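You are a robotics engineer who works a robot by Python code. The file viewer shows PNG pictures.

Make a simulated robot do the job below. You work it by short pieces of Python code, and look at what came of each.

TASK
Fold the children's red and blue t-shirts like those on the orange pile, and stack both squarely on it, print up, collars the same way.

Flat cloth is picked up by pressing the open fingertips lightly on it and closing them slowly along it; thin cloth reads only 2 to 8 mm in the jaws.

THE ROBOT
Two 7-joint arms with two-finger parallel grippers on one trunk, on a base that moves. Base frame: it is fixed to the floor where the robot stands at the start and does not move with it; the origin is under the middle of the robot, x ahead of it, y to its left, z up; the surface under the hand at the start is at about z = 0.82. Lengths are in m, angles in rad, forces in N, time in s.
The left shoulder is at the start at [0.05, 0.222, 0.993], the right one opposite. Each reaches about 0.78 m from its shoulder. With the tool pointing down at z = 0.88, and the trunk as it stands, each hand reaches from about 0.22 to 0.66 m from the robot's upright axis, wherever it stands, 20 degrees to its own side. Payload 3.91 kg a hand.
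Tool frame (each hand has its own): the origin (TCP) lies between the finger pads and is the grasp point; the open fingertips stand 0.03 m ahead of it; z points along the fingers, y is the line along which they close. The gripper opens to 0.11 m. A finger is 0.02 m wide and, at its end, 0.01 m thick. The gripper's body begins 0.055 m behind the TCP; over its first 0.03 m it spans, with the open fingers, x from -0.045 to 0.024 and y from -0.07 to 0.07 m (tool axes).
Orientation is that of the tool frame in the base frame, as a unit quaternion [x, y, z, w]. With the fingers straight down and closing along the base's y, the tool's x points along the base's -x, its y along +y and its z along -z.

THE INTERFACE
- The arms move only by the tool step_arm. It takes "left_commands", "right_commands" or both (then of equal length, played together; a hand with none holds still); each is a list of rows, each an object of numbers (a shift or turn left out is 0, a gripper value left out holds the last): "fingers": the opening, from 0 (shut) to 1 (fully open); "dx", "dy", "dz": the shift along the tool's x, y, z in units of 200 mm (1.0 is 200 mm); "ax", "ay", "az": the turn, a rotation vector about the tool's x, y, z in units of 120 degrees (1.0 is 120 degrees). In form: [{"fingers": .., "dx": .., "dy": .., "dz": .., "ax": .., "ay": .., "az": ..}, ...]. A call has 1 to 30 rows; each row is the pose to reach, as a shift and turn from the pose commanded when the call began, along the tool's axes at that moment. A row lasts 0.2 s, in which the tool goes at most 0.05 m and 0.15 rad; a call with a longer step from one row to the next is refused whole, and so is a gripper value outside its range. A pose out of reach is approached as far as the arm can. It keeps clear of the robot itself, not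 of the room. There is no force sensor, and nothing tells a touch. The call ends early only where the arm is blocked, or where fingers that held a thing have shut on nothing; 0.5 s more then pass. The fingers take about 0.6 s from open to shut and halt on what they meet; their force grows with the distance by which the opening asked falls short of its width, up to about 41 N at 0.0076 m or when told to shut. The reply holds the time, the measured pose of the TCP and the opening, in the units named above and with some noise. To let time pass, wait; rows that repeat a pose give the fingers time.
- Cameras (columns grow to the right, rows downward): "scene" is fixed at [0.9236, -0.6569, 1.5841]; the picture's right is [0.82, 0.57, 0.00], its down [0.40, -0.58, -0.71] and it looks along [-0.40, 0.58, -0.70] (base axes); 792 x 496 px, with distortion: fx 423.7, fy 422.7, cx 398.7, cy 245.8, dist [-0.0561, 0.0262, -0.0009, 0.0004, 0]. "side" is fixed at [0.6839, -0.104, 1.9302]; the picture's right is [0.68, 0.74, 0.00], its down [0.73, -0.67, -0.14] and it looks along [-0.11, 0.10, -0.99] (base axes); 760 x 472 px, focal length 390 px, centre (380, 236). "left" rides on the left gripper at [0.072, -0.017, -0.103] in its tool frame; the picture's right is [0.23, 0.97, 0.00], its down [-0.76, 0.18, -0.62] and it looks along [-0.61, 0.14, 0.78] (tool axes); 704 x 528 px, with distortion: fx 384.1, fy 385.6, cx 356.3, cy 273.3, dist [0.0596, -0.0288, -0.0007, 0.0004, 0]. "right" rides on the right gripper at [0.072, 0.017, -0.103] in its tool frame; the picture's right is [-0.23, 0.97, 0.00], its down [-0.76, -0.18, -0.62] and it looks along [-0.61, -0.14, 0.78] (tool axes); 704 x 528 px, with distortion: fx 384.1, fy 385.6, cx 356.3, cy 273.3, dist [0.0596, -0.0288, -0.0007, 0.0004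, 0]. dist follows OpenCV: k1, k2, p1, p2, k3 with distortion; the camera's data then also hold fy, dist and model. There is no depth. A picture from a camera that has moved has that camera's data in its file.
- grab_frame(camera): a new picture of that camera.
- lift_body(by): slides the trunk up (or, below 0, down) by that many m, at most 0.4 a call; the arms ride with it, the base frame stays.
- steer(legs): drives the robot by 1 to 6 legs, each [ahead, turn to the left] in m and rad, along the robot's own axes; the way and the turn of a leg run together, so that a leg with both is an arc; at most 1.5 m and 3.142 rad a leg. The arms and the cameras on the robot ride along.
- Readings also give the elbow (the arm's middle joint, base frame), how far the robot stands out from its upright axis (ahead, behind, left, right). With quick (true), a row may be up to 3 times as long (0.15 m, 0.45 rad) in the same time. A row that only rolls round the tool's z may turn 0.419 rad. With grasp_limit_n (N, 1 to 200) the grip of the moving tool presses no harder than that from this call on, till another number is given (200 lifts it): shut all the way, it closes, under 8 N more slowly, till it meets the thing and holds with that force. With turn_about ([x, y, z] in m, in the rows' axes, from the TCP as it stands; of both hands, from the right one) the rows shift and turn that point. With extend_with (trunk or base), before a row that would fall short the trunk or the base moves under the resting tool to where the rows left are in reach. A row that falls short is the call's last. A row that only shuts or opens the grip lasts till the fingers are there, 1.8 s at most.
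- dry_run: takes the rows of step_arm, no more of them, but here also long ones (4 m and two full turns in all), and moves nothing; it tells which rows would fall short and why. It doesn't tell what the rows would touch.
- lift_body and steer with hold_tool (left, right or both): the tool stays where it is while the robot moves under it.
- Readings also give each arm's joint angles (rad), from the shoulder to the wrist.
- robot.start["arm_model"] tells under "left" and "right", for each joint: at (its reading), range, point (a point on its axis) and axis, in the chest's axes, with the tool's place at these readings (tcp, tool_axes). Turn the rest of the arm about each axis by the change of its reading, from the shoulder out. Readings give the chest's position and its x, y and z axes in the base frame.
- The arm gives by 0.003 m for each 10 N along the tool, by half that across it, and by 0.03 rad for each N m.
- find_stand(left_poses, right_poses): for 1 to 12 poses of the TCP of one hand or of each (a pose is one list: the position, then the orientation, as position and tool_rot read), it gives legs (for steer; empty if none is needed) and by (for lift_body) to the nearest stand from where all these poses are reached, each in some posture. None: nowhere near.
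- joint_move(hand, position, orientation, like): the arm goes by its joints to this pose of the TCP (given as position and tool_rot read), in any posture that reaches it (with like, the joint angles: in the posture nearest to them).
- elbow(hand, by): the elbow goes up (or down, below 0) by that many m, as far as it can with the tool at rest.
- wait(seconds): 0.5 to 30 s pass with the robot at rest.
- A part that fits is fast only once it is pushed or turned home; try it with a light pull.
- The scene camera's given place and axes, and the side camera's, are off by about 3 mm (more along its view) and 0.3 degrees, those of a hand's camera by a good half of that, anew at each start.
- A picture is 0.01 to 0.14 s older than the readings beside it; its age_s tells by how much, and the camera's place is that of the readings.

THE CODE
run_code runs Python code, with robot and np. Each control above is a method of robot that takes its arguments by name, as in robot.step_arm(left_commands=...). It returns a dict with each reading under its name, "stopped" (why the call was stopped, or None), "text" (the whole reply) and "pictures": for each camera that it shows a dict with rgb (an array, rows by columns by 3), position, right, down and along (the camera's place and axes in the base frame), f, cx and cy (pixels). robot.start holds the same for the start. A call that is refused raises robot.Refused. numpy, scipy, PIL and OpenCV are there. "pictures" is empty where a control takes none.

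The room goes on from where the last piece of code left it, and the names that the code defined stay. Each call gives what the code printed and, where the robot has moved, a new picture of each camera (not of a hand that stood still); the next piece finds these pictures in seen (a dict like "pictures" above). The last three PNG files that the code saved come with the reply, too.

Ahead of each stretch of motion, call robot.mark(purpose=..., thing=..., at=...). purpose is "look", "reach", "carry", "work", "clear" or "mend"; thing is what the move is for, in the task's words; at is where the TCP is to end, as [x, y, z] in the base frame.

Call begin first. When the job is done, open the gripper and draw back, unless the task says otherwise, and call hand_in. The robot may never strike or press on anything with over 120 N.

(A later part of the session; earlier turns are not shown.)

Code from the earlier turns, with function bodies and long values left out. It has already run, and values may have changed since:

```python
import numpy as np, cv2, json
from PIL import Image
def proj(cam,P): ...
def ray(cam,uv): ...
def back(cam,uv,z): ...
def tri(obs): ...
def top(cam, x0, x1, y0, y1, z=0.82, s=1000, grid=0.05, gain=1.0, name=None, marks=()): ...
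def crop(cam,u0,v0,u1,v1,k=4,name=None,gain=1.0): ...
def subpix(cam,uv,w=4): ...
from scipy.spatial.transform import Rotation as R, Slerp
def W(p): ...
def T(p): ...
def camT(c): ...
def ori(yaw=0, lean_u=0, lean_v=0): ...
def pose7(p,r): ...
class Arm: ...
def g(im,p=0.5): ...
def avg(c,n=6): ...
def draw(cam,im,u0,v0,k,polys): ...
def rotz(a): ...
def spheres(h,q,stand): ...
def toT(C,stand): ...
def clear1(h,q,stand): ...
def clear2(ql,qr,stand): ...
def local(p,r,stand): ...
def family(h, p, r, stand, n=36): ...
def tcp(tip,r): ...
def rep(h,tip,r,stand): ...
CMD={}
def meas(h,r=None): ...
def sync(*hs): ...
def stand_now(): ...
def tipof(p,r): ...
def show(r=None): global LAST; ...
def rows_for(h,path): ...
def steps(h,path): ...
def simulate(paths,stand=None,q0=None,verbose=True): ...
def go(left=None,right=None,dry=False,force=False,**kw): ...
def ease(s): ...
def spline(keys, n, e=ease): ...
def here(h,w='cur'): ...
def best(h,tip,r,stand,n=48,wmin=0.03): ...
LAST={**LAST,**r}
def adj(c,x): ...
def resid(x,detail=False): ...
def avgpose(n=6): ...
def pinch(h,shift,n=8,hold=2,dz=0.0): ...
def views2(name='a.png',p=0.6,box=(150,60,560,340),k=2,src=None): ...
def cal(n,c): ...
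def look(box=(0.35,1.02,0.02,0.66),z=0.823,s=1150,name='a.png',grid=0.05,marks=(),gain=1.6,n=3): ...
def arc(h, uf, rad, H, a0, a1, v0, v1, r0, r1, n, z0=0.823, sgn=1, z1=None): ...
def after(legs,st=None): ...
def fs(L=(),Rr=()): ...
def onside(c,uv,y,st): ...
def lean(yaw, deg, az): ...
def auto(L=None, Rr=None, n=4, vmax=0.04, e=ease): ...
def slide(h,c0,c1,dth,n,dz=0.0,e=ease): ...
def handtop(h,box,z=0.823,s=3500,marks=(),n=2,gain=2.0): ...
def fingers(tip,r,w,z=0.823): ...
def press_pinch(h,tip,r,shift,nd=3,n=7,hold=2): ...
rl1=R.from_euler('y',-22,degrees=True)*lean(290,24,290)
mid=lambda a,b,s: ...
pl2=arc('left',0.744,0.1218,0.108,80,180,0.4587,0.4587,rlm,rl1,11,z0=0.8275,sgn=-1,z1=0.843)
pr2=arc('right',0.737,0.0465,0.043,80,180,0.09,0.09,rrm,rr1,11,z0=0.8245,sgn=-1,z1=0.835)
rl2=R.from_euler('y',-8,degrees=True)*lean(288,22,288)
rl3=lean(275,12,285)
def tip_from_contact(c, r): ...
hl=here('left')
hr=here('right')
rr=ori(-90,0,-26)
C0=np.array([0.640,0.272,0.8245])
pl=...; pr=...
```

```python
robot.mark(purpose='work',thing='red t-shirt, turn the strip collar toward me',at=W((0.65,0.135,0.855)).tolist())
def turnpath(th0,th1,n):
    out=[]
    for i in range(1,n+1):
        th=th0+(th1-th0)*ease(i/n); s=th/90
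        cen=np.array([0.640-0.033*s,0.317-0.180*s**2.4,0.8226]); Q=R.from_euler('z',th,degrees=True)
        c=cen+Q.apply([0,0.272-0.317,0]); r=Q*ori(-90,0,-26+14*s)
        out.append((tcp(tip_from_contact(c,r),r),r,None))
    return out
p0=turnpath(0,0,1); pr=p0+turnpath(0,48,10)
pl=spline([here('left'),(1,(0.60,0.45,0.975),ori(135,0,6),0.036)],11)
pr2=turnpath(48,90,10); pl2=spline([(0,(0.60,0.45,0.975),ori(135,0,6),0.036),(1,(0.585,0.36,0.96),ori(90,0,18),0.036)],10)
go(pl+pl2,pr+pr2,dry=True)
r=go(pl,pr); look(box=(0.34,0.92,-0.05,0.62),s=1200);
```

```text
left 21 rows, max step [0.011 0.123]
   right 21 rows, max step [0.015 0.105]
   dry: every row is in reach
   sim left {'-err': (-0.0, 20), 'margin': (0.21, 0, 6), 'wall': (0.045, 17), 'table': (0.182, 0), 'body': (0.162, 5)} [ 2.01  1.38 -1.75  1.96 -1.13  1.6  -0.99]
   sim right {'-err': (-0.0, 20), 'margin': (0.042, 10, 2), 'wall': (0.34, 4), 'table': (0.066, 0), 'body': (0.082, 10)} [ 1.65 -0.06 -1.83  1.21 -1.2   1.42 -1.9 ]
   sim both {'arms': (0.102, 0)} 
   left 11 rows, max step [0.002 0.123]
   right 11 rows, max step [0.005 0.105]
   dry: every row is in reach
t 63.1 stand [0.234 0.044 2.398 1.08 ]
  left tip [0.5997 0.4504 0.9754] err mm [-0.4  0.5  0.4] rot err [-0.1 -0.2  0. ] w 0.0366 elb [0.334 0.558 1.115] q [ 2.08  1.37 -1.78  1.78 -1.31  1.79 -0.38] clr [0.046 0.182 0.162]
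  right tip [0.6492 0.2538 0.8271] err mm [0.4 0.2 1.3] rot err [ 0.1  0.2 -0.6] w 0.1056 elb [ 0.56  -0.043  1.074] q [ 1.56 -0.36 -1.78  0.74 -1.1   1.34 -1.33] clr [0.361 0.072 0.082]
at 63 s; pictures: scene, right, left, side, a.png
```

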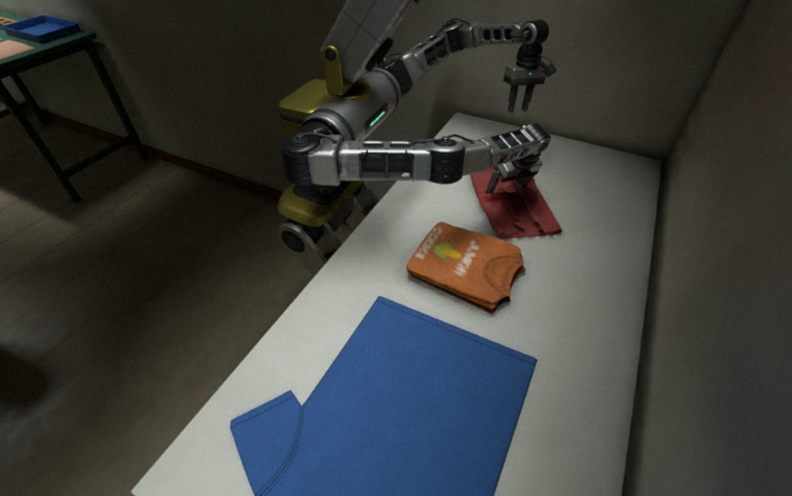

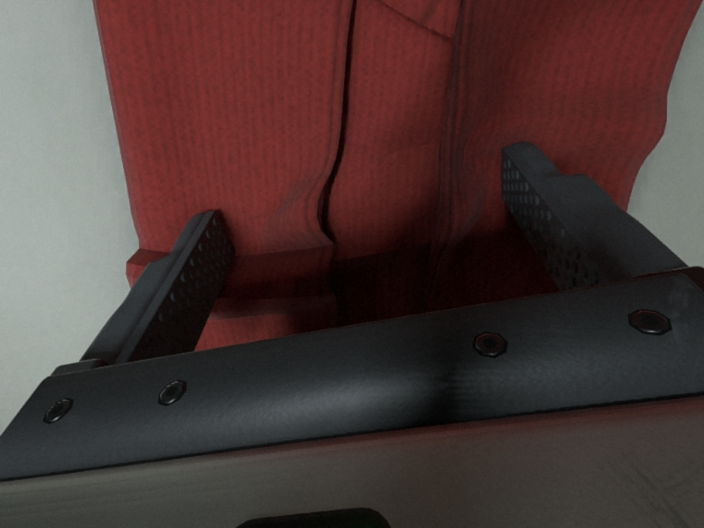

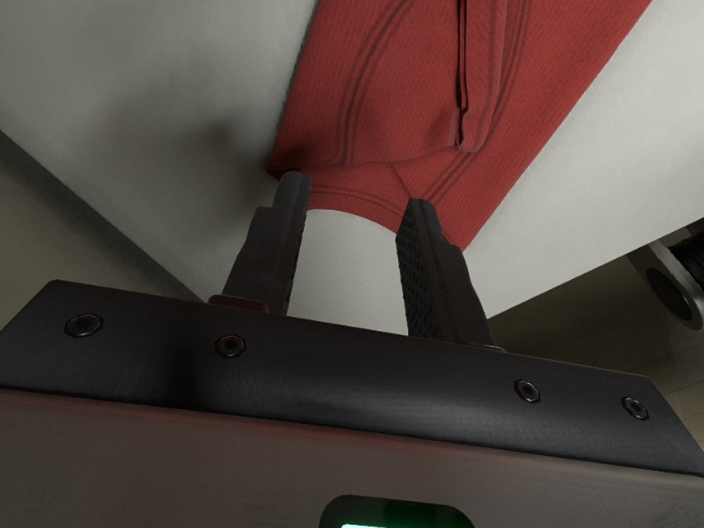

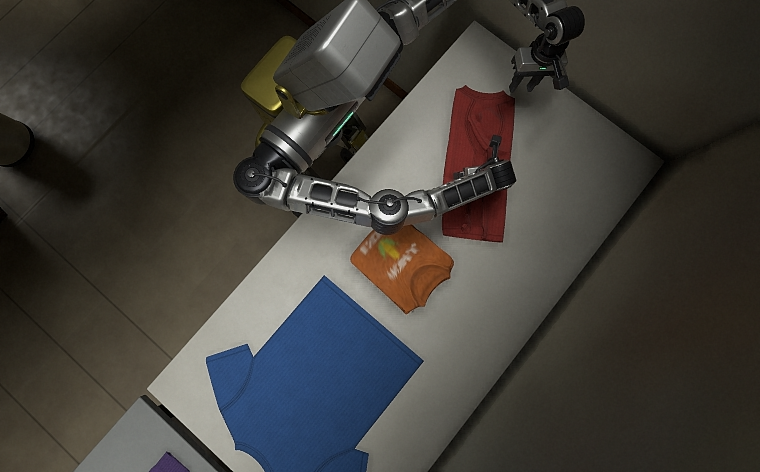

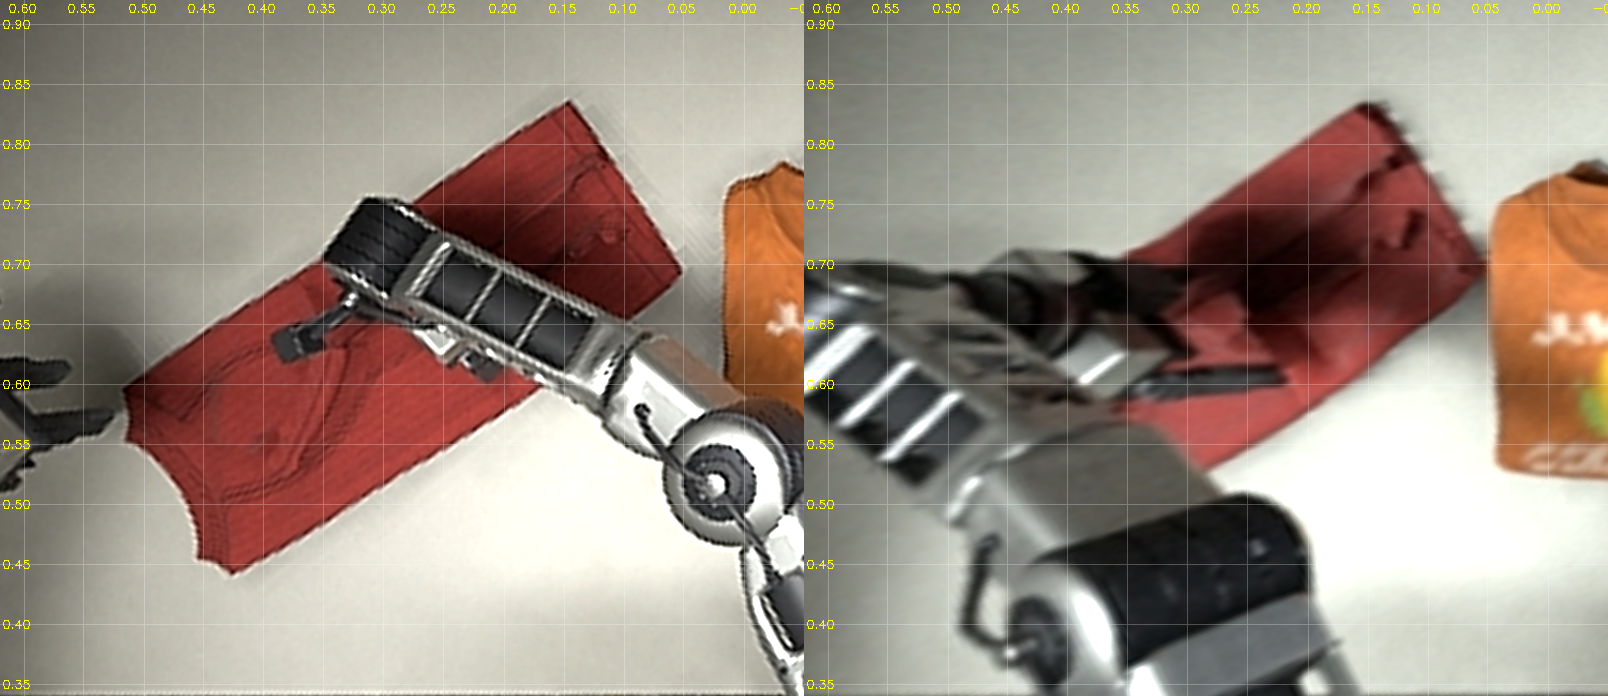

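```python
def turn2(s0,s1,n):
    out=[]
    for i in range(1,n+1):
        s=s0+(s1-s0)*ease(i/n); th=48+56*s
        c=np.array([0.655,0.247-0.097*s**1.8,0.8226]); r=R.from_euler('z',th,degrees=True)*ori(-90,0,-18.5+10*min(1,1.6*s))
        out.append((tcp(tip_from_contact(c,r),r),r,None))
    return out
pr=turn2(0,0.6,8); pl=spline([here('left'),(1,(0.595,0.40,0.968),ori(105,0,13),0.036)],8)
r=go(pl,pr); look(box=(0.32,0.92,-0.05,0.62),s=1200);
```

```text
left 8 rows, max step [0.007 0.083]
   right 8 rows, max step [0.008 0.094]
   dry: every row is in reach
t 65.2 stand [0.235 0.043 2.392 1.08 ]
  left tip [0.5954 0.3999 0.9684] err mm [ 0.3 -0.1  0.4] rot err [-0.1 -0.1 -0. ] w 0.0366 elb [0.336 0.558 1.116] q [ 2.09  1.36 -1.82  1.86 -1.19  1.69 -0.81] clr [0.047 0.182 0.162]
  right tip [0.6454 0.2096 0.8255] err mm [ 0.2 -0.2  1.3] rot err [ 0.   0.  -0.3] w 0.1056 elb [ 0.567 -0.057  1.09 ] q [ 1.62 -0.3  -1.82  0.91 -1.21  1.42 -1.78] clr [0.376 0.077 0.087]
at 65 s; pictures: scene, right, left, side, a.png
```

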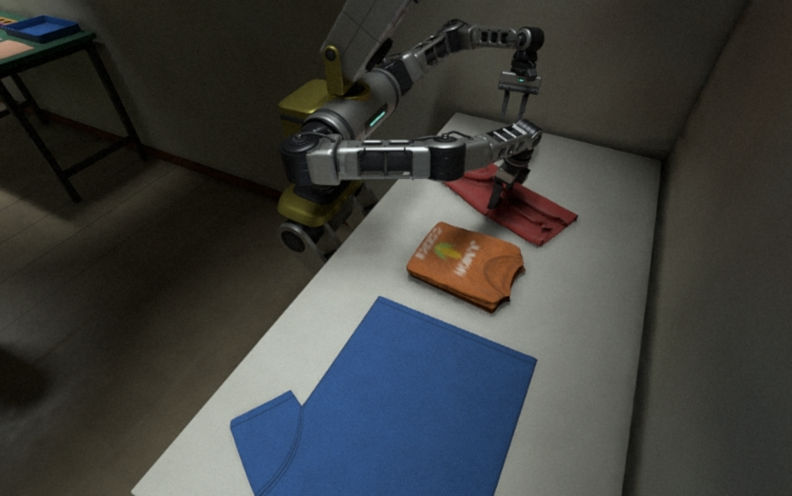

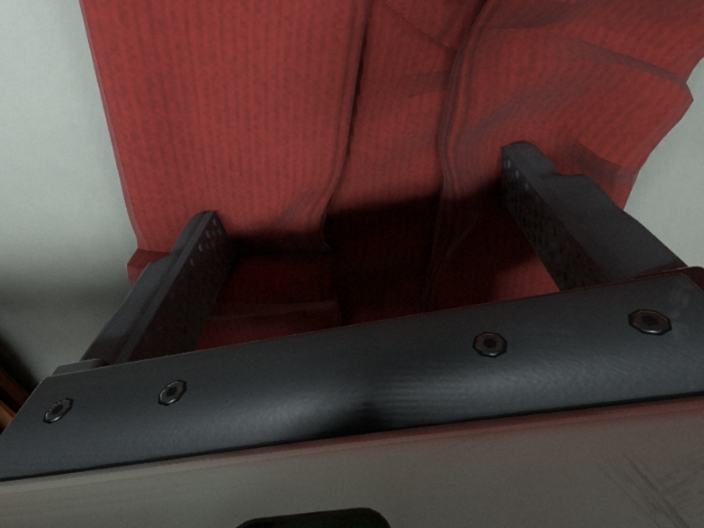

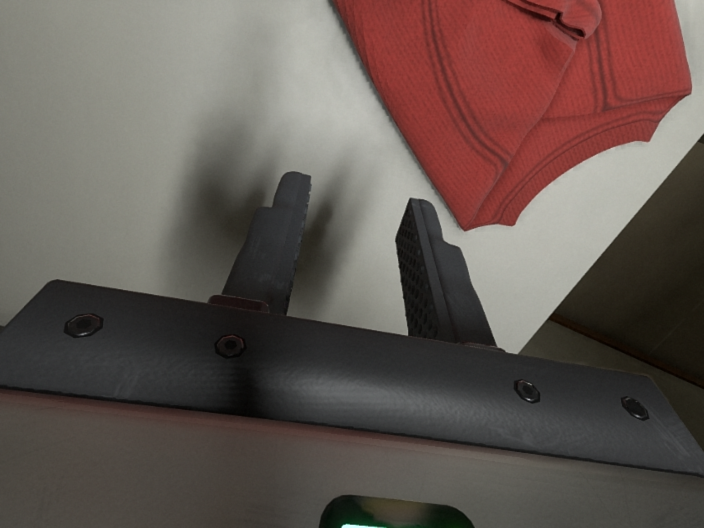

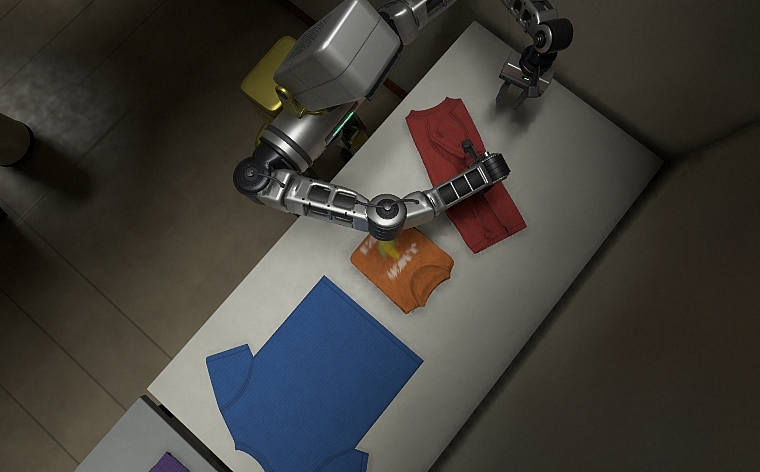

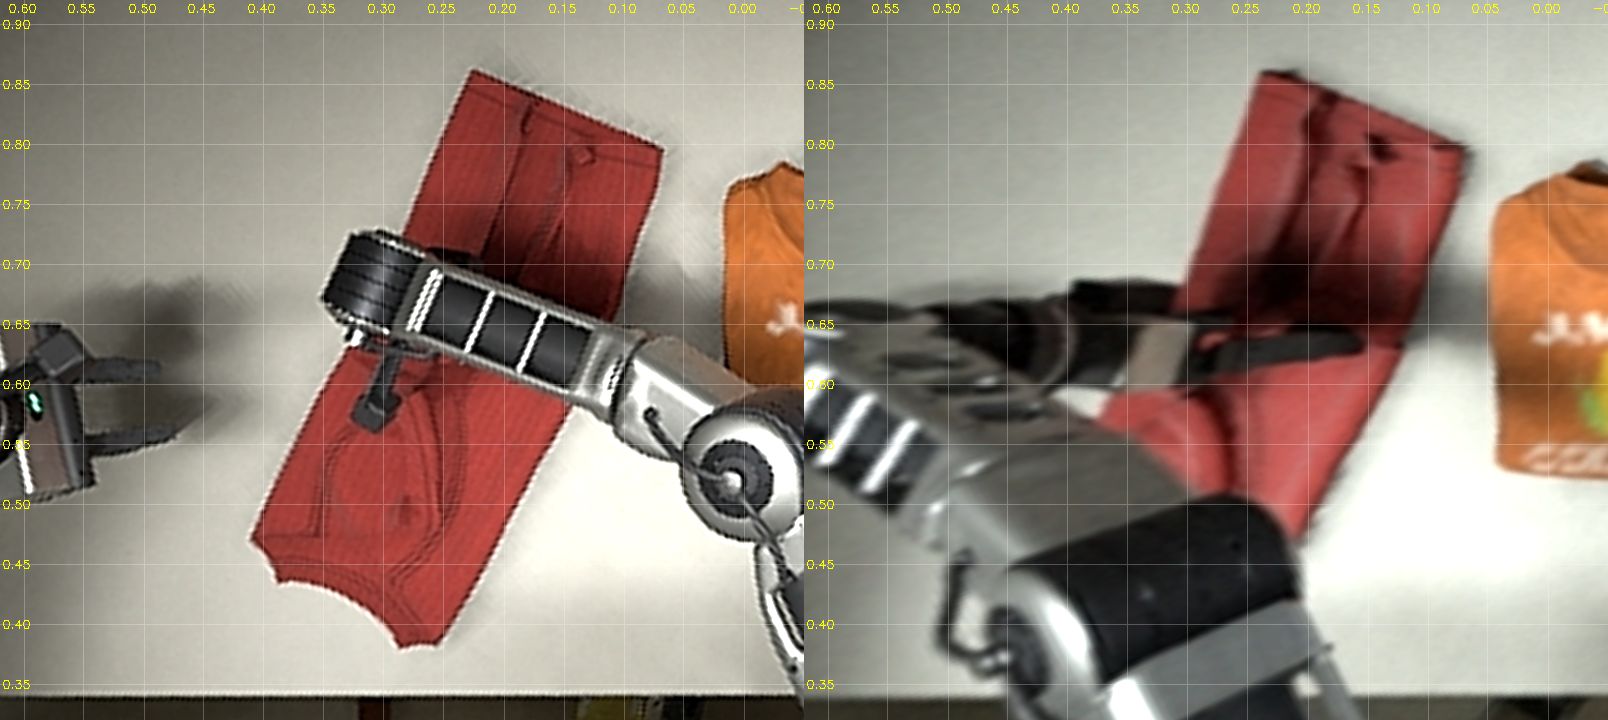

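```python
robot.mark(purpose='clear',thing='red t-shirt strip',at=W((0.60,0.26,0.93)).tolist())
c=np.array([0.655,0.247-0.097*0.6**1.8,0.8226]); th=48+56*0.6; pr=[]
for i in range(1,4):
    r_=R.from_euler('z',th-16*i/3,degrees=True)*ori(-90,0,-8.9); pr.append((tcp(tip_from_contact(c,r_),r_),r_,None))
rr=lean(-118,22,242); rl=lean(62,18,62)
BK=0.185; off=np.array([np.cos(np.radians(2.4)),np.sin(np.radians(2.4)),0])*BK
t0=tipof(*pr[-1][:2])
pr+=spline([(0,t0,pr[-1][1],0.105),(0.2,t0+[0,0,0.03],R.from_euler('z',-16,degrees=True)*pr[-1][1],0.1),(1,np.array([0.405,0.255,0.90])+off,rr,0.034)],14,e=lambda s:s)
pl=spline([here('left'),(1,np.array([0.478,0.40,0.90])+off,rl,0.034)],17)
simulate({'left':pl,'right':pr}); go(pl,pr,dry=True)
```

```text
sim left {'-err': (-0.0, 16), 'margin': (0.326, 0, 6), 'wall': (0.047, 0), 'table': (0.146, 16), 'body': (0.157, 16)} [ 1.84  1.1  -1.86  1.45 -1.14  1.6  -1.77]
   sim right {'-err': (-0.0, 16), 'margin': (0.106, 0, 2), 'wall': (0.355, 16), 'table': (0.076, 2), 'body': (0.087, 0)} [ 2.07 -0.23 -1.93  1.54 -1.28  0.84  0.67]
   sim both {'arms': (0.056, 14)} 
   left 17 rows, max step [0.007 0.055]
   right 17 rows, max step [0.013 0.122]
   dry: every row is in reach
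   sim left {'-err': (-0.0, 16), 'margin': (0.326, 0, 6), 'wall': (0.047, 0), 'table': (0.146, 16), 'body': (0.157, 16)} [ 1.84  1.1  -1.86  1.45 -1.14  1.6  -1.77]
   sim right {'-err': (-0.0, 16), 'margin': (0.106, 0, 2), 'wall': (0.355, 16), 'table': (0.076, 2), 'body': (0.087, 0)} [ 2.07 -0.23 -1.93  1.54 -1.28  0.84  0.67]
   sim both {'arms': (0.056, 14)}
at 65 s; pictures: scene, side
```

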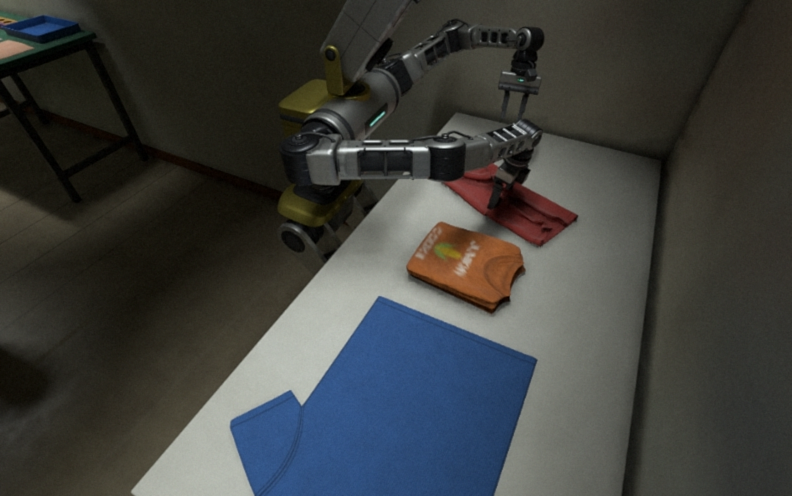

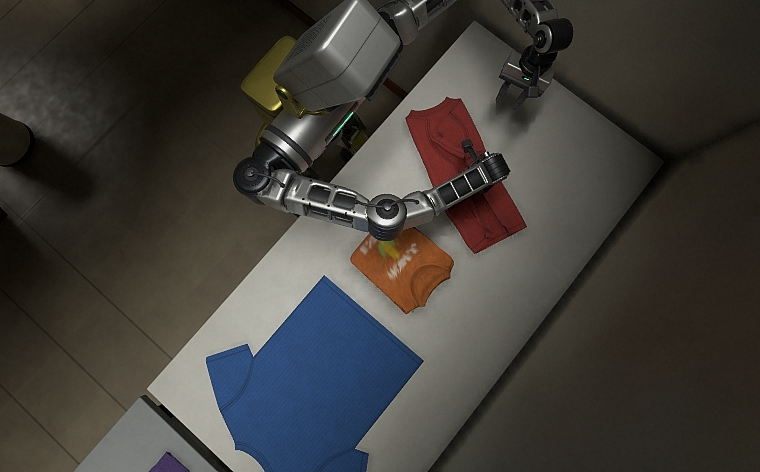

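```python
r=go(pl,pr)
robot.mark(purpose='reach',thing='red t-shirt, both shoulders',at=W((0.44,0.33,0.855)).tolist())
def drive(legs,hold=None):
    global LAST
    st0=stand_now(); kw={'hold_tool':hold} if hold else {}
    r=robot.steer(legs=[[float(a),float(np.radians(b))] for a,b in legs],**kw); LAST={**LAST,**r}; st1=stand_now()
    for h in('left','right'):
        if hold in (h,'both') and not r.get('stopped'): continue
        p,ro=meas(h); Q=R.from_euler('z',st1[2]-st0[2],degrees=True)
        CMD[h]=(p, CMD[h][1] if hold in (h,'both') else Q*CMD[h][1])
    show(r); return r
r=drive([(-BK,0)]); look(box=(0.32,0.92,-0.05,0.62),s=1200);
```

```text
left 17 rows, max step [0.007 0.055]
   right 17 rows, max step [0.013 0.122]
   dry: every row is in reach
t 69.0 stand [0.235 0.044 2.392 1.08 ]
  left tip [0.6632 0.4077 0.9   ] err mm [ 0.4 -0.1  0.1] rot err [ 0.1 -0.   0. ] w 0.0337 elb [0.413 0.53  1.115] q [ 1.84  1.1  -1.86  1.44 -1.14  1.61 -1.77] clr [0.075 0.146 0.157]
  right tip [0.5909 0.2622 0.8992] err mm [ 1.1 -0.4 -0.7] rot err [-0.4  0.2 -0.3] w 0.0342 elb [ 0.536 -0.073  1.22 ] q [ 2.11 -0.26 -1.98  1.53 -1.2   0.8   0.64] clr [0.354 0.142 0.08 ]
t 70.8 stand [0.054 0.036 2.317 1.08 ]
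  left tip [0.4832 0.3998 0.9004] err mm [0. 0. 0.] rot err [0.2 0.  0.1] w 0.0337 elb [0.234 0.522 1.115] q [ 1.84  1.1  -1.86  1.45 -1.14  1.61 -1.77] clr [0.082 0.146 0.157]
  right tip [0.4106 0.2543 0.8996] err mm [0. 0. 0.] rot err [-0.4  0.3 -0.1] w 0.0342 elb [ 0.357 -0.081  1.219] q [ 2.11 -0.26 -1.98  1.53 -1.2   0.8   0.63] clr [0.362 0.143 0.081]
at 71 s; pictures: scene, right, left, side, a.png
```

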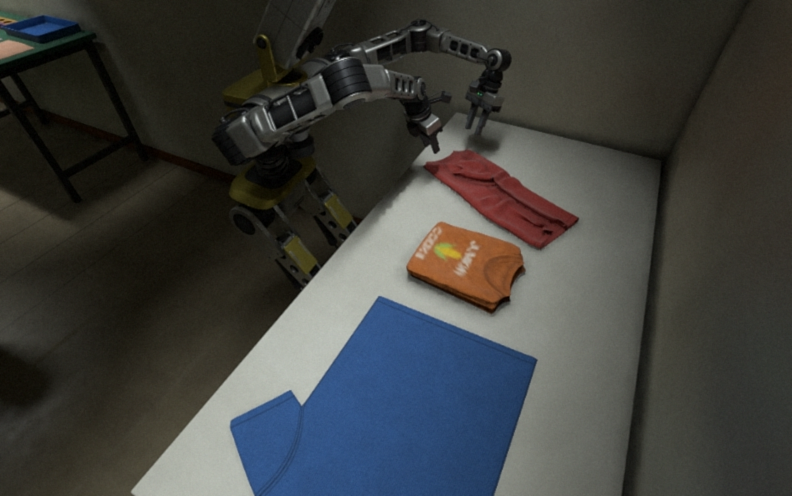

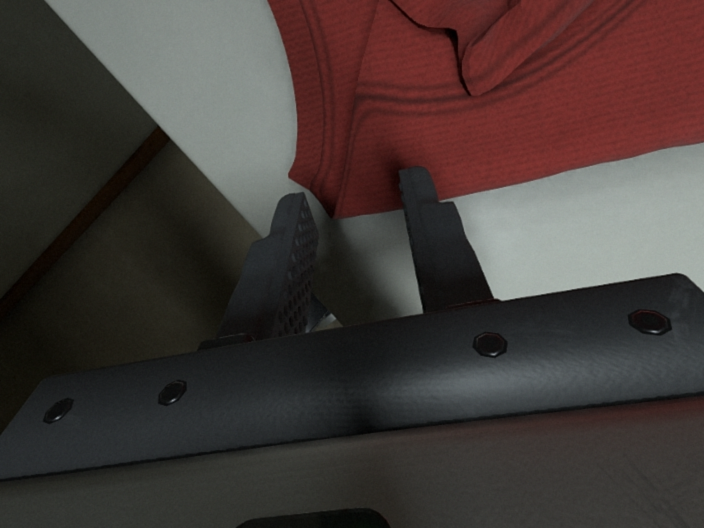

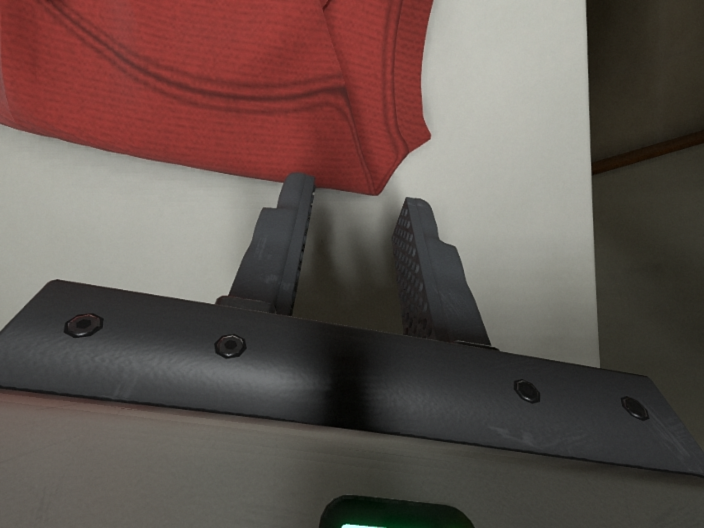

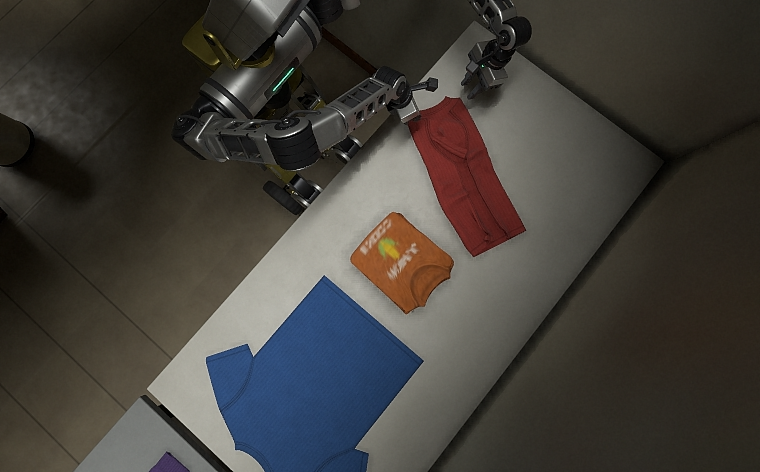

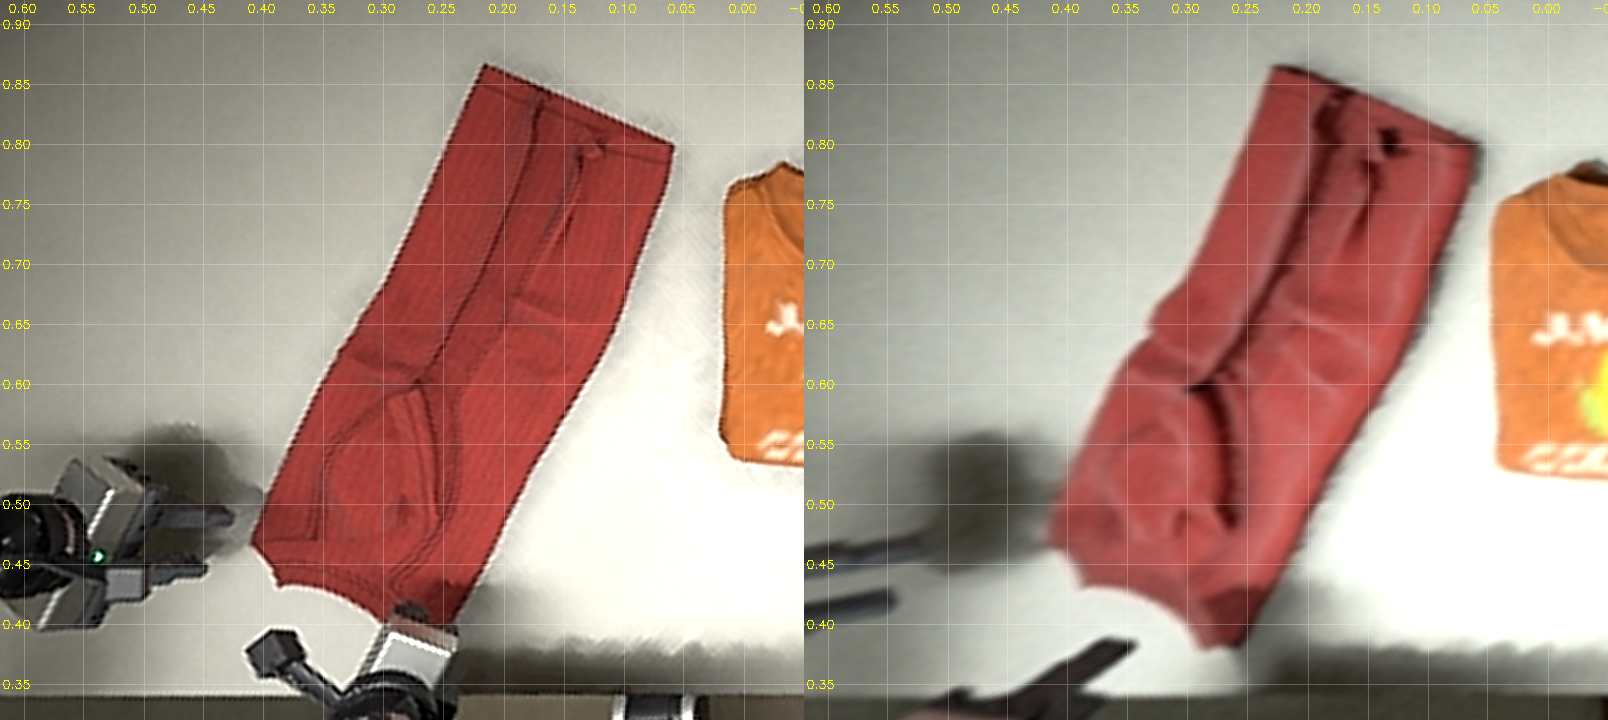

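```python
d_=np.array([0.88,-0.475,0]); l_=np.array([0.475,0.88,0])
tilt=R.from_rotvec(-l_*np.radians(3))
rl=tilt*lean(62,16,62); rr=tilt*lean(-118,20,242)
cL=np.array([0.466,0.409,0.8222])-0.011*l_+0.018*d_; cR=np.array([0.382,0.253,0.8222])+0.011*l_+0.018*d_
tL=tip_from_contact(cL,rl); tR=tip_from_contact(cR,rr); print(tL,tR,rl.apply([0,0,-1]),rr.apply([0,0,-1]))
Image.fromarray(np.hstack([handtop('left',(0.39,0.57,0.28,0.48),z=0.827,marks=fingers(tL,rl,0.028)),handtop('right',(0.33,0.51,0.19,0.39),z=0.827,marks=fingers(tR,rr,0.028))])).save('a.png')
```

```text
[0.47197513 0.38235112 0.82495575] [0.40731914 0.26251198 0.82561243] [0.08513446 0.26726878 0.95985391] [-0.20384946 -0.2786241   0.93851692]
at 71 s; pictures: a.png
```

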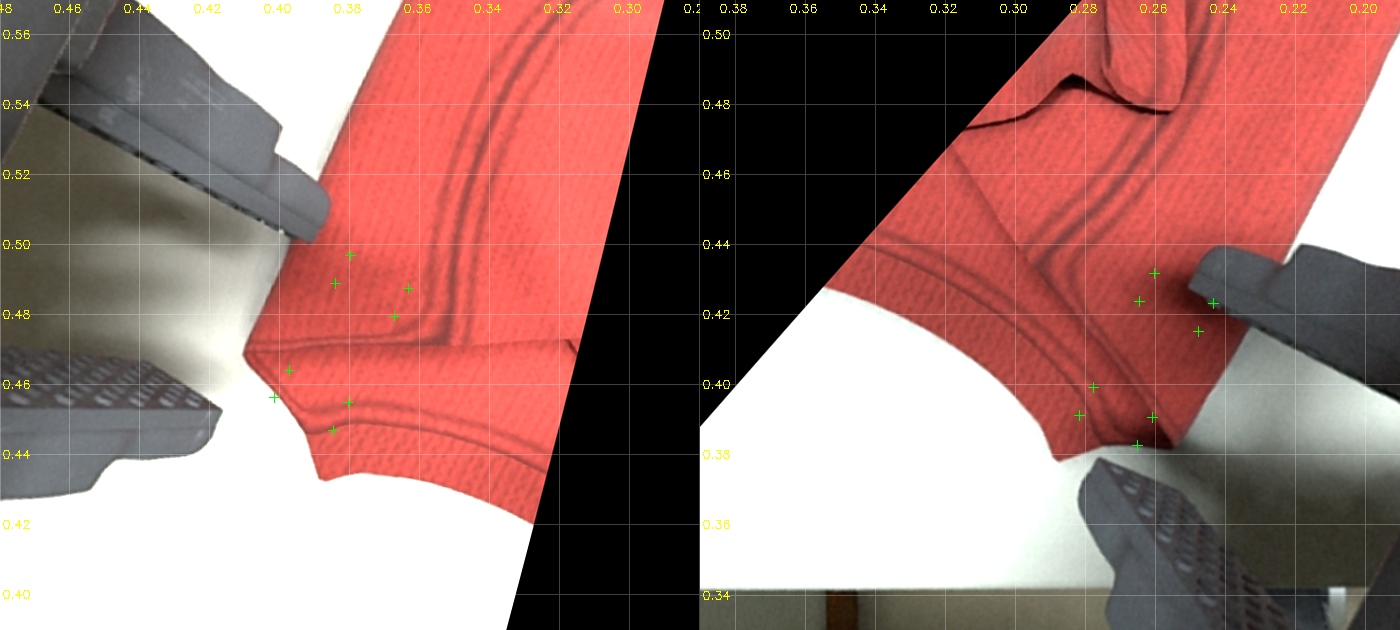

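```python
tL=tL+0.002*d_+[0,0,-0.0006]; tR=tR+[0,0,-0.0006]
def reach_pinch(h,tip,r,w,shift,nd=7,n=6,hold=2,via=0.02):
    k0=here(h); path=spline([k0,(0.7,np.array(tip)+[0,0,via],r,w),(1,tip,r,w)],nd); p=path[-1][0]; path.append(path[-1])
    for i in range(1,n+1): path.append((p+np.array(shift,float)*i/n,r,w*(1-i/n)))
    return path+[path[-1]]*hold
pl=reach_pinch('left',tL,rl,0.029,d_*0.012); pr=reach_pinch('right',tR,rr,0.029,d_*0.012)
simulate({'left':pl,'right':pr}); r=go(pl,pr); views2(name='b.png');
```

```text
sim left {'-err': (-0.0, 15), 'margin': (0.432, 0, 6), 'wall': (0.074, 4), 'table': (0.071, 6), 'body': (0.157, 0)} [ 1.71  1.11 -1.9   1.55 -1.21  1.35 -1.74]
   sim right {'-err': (-0.0, 15), 'margin': (0.03, 7, 2), 'wall': (0.346, 4), 'table': (0.069, 15), 'body': (0.067, 3)} [ 1.95 -0.35 -2.08  1.46 -1.39  0.77  0.72]
   sim both {'arms': (0.02, 4)} 
   left 16 rows, max step [0.015 0.016]
   right 16 rows, max step [0.013 0.016]
   dry: every row is in reach
t 74.1 stand [0.053 0.036 2.317 1.079]
  left tip [0.4842 0.3762 0.8259] err mm [-0.2  0.5  1.5] rot err [ 0.  -0.1  0.1] w 0.0037 elb [0.234 0.523 1.093] q [ 1.7   1.11 -1.89  1.55 -1.22  1.36 -1.74] clr [0.081 0.073 0.157]
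  right tip [0.4164 0.2566 0.827 ] err mm [-1.4 -0.2  2. ] rot err [ 0.   0.2 -0.2] w 0.0026 elb [ 0.377 -0.068  1.152] q [ 1.86 -0.3  -1.99  1.47 -1.5   0.88  0.74] clr [0.352 0.071 0.087]
at 74 s; pictures: scene, right, left, side, b.png
```

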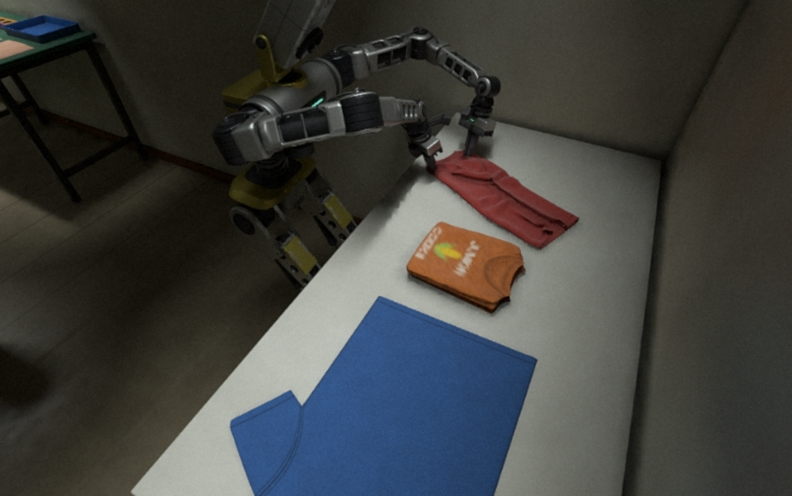

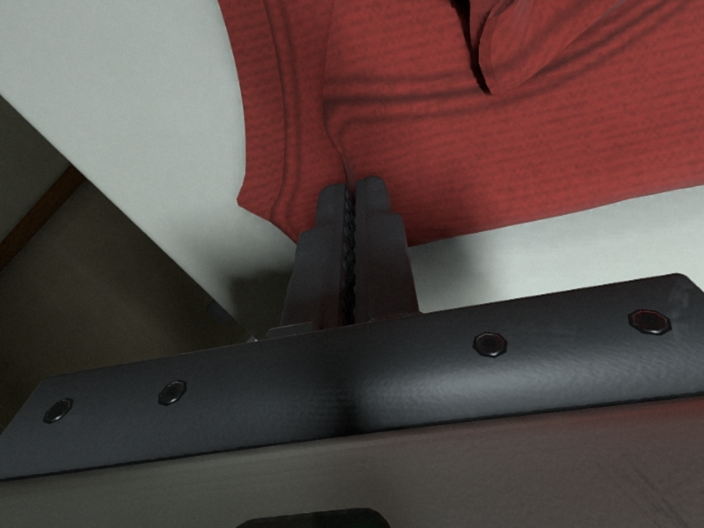

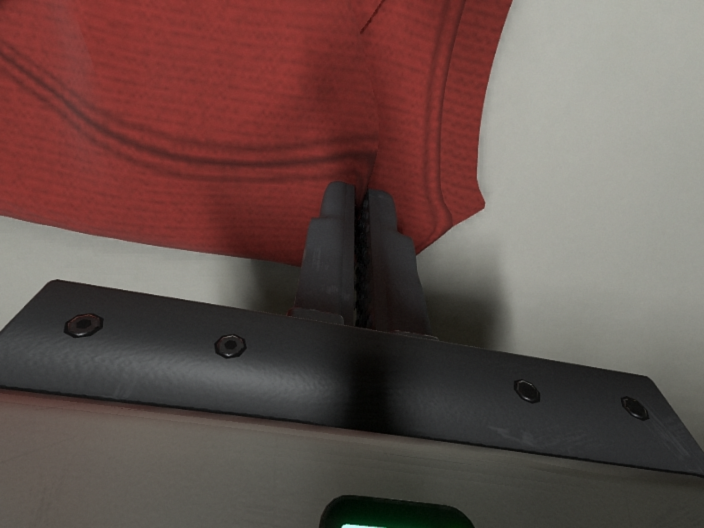

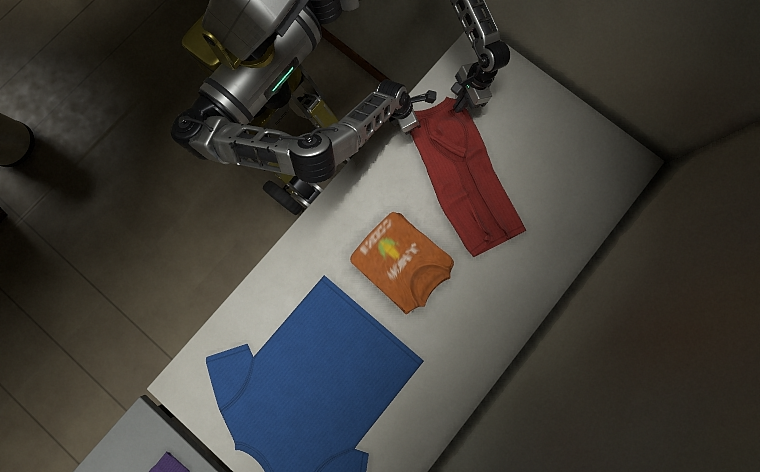

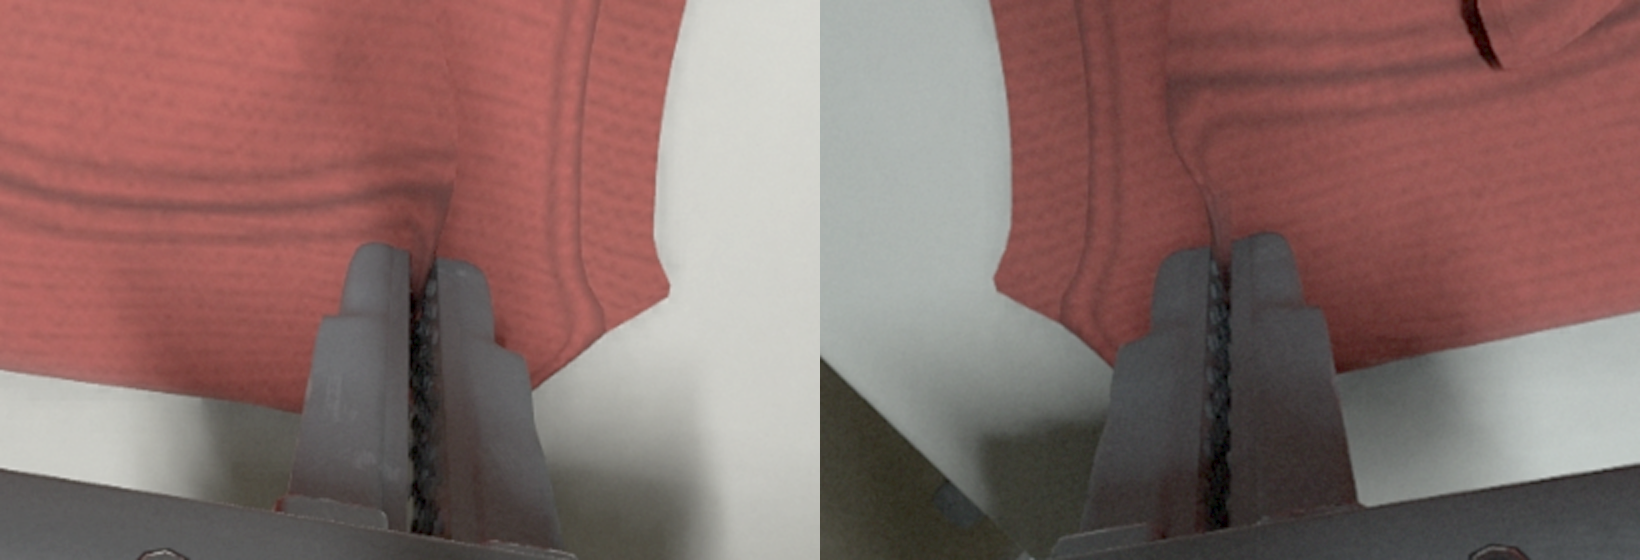

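```python
robot.mark(purpose='work',thing='red t-shirt, fold the collar half over the hem half',at=W((0.72,0.19,0.87)).tolist())
def pair_pose(M,yaw,sep,pitch,splay=(20,20)):
    # M: point between the two fingertip centres; yaw: heading of the strip (0 = along +u); pitch: hands lean toward +u
    Q=R.from_euler('z',yaw,degrees=True); out={}
    for h,sg,sp in(('left',1,splay[0]),('right',-1,splay[1])):
        r=Q*R.from_euler('y',pitch,degrees=True)*ori(90*sg,0,sp*sg)
        out[h]=(np.array(M,float)+Q.apply([0,sg*sep/2,0]),r)
    return out
def pair_keys(keys,first=True,w=0.0):
    K={h:([here(h,w)] if first else []) for h in('left','right')}
    for s,M,yaw,sep,pitch,*sp in keys:
        P=pair_pose(M,yaw,sep,pitch,*sp)
        for h in K: K[h].append((s,P[h][0],P[h][1],w))
    return K['left'],K['right']
a,b=here('left')[1],here('right')[1]; print((a+b)/2,np.linalg.norm(a-b),np.degrees(np.arctan2(-(a-b)[0],(a-b)[1])))
KL,KR=pair_keys([(0.2,(0.444,0.314,0.84),-28,0.139,-8,(18,20)),(0.6,(0.402,0.25,0.848),-13,0.142,-12,(19,20)),(1,(0.372,0.185,0.853),0,0.144,-15)])
pl,pr=auto(KL,KR,n=13); simulate({'left':pl,'right':pr}); r=go(pl,pr); views2(box=(50,0,650,340),k=1.4,name='b.png'); look(box=(0.30,0.92,-0.1,0.5),s=1200);
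```

```text
[0.45108714 0.31625655 0.82468409] 0.13618422672626715 -29.189383312347974
   sim left {'-err': (-0.0, 12), 'margin': (0.066, 12, 4), 'wall': (0.049, 11), 'table': (0.074, 0), 'body': (0.139, 12)} [ 1.76  1.45 -1.89  2.45 -1.66  1.04 -0.66]
   sim right {'-err': (-0.0, 12), 'margin': (0.072, 2, 2), 'wall': (0.35, 2), 'table': (0.072, 0), 'body': (0.085, 2)} [ 2.11  0.1  -2.1   2.19 -1.86  0.72  0.65]
   sim both {'arms': (0.022, 0)} 
   left 13 rows, max step [0.025 0.064]
   right 13 rows, max step [0.023 0.065]
   dry: every row is in reach
t 77.8 stand [0.054 0.036 2.317 1.08 ]
  left tip [0.3719 0.2569 0.8526] err mm [ 0.1 -0.1 -0.3] rot err [-0.   0.2 -0.1] w 0.002 elb [0.138 0.555 1.083] q [ 1.72  1.45 -1.85  2.45 -1.66  1.04 -0.66] clr [0.049 0.093 0.139]
  right tip [0.3721 0.1124 0.8536] err mm [ 0.2 -0.4  0.7] rot err [-0.5  0.2  0. ] w 0.0024 elb [ 0.383 -0.199  1.207] q [ 2.04  0.14 -2.04  2.19 -1.86  0.81  0.6 ] clr [0.496 0.094 0.095]
at 78 s; pictures: scene, right, left, side, b.png, a.png
```

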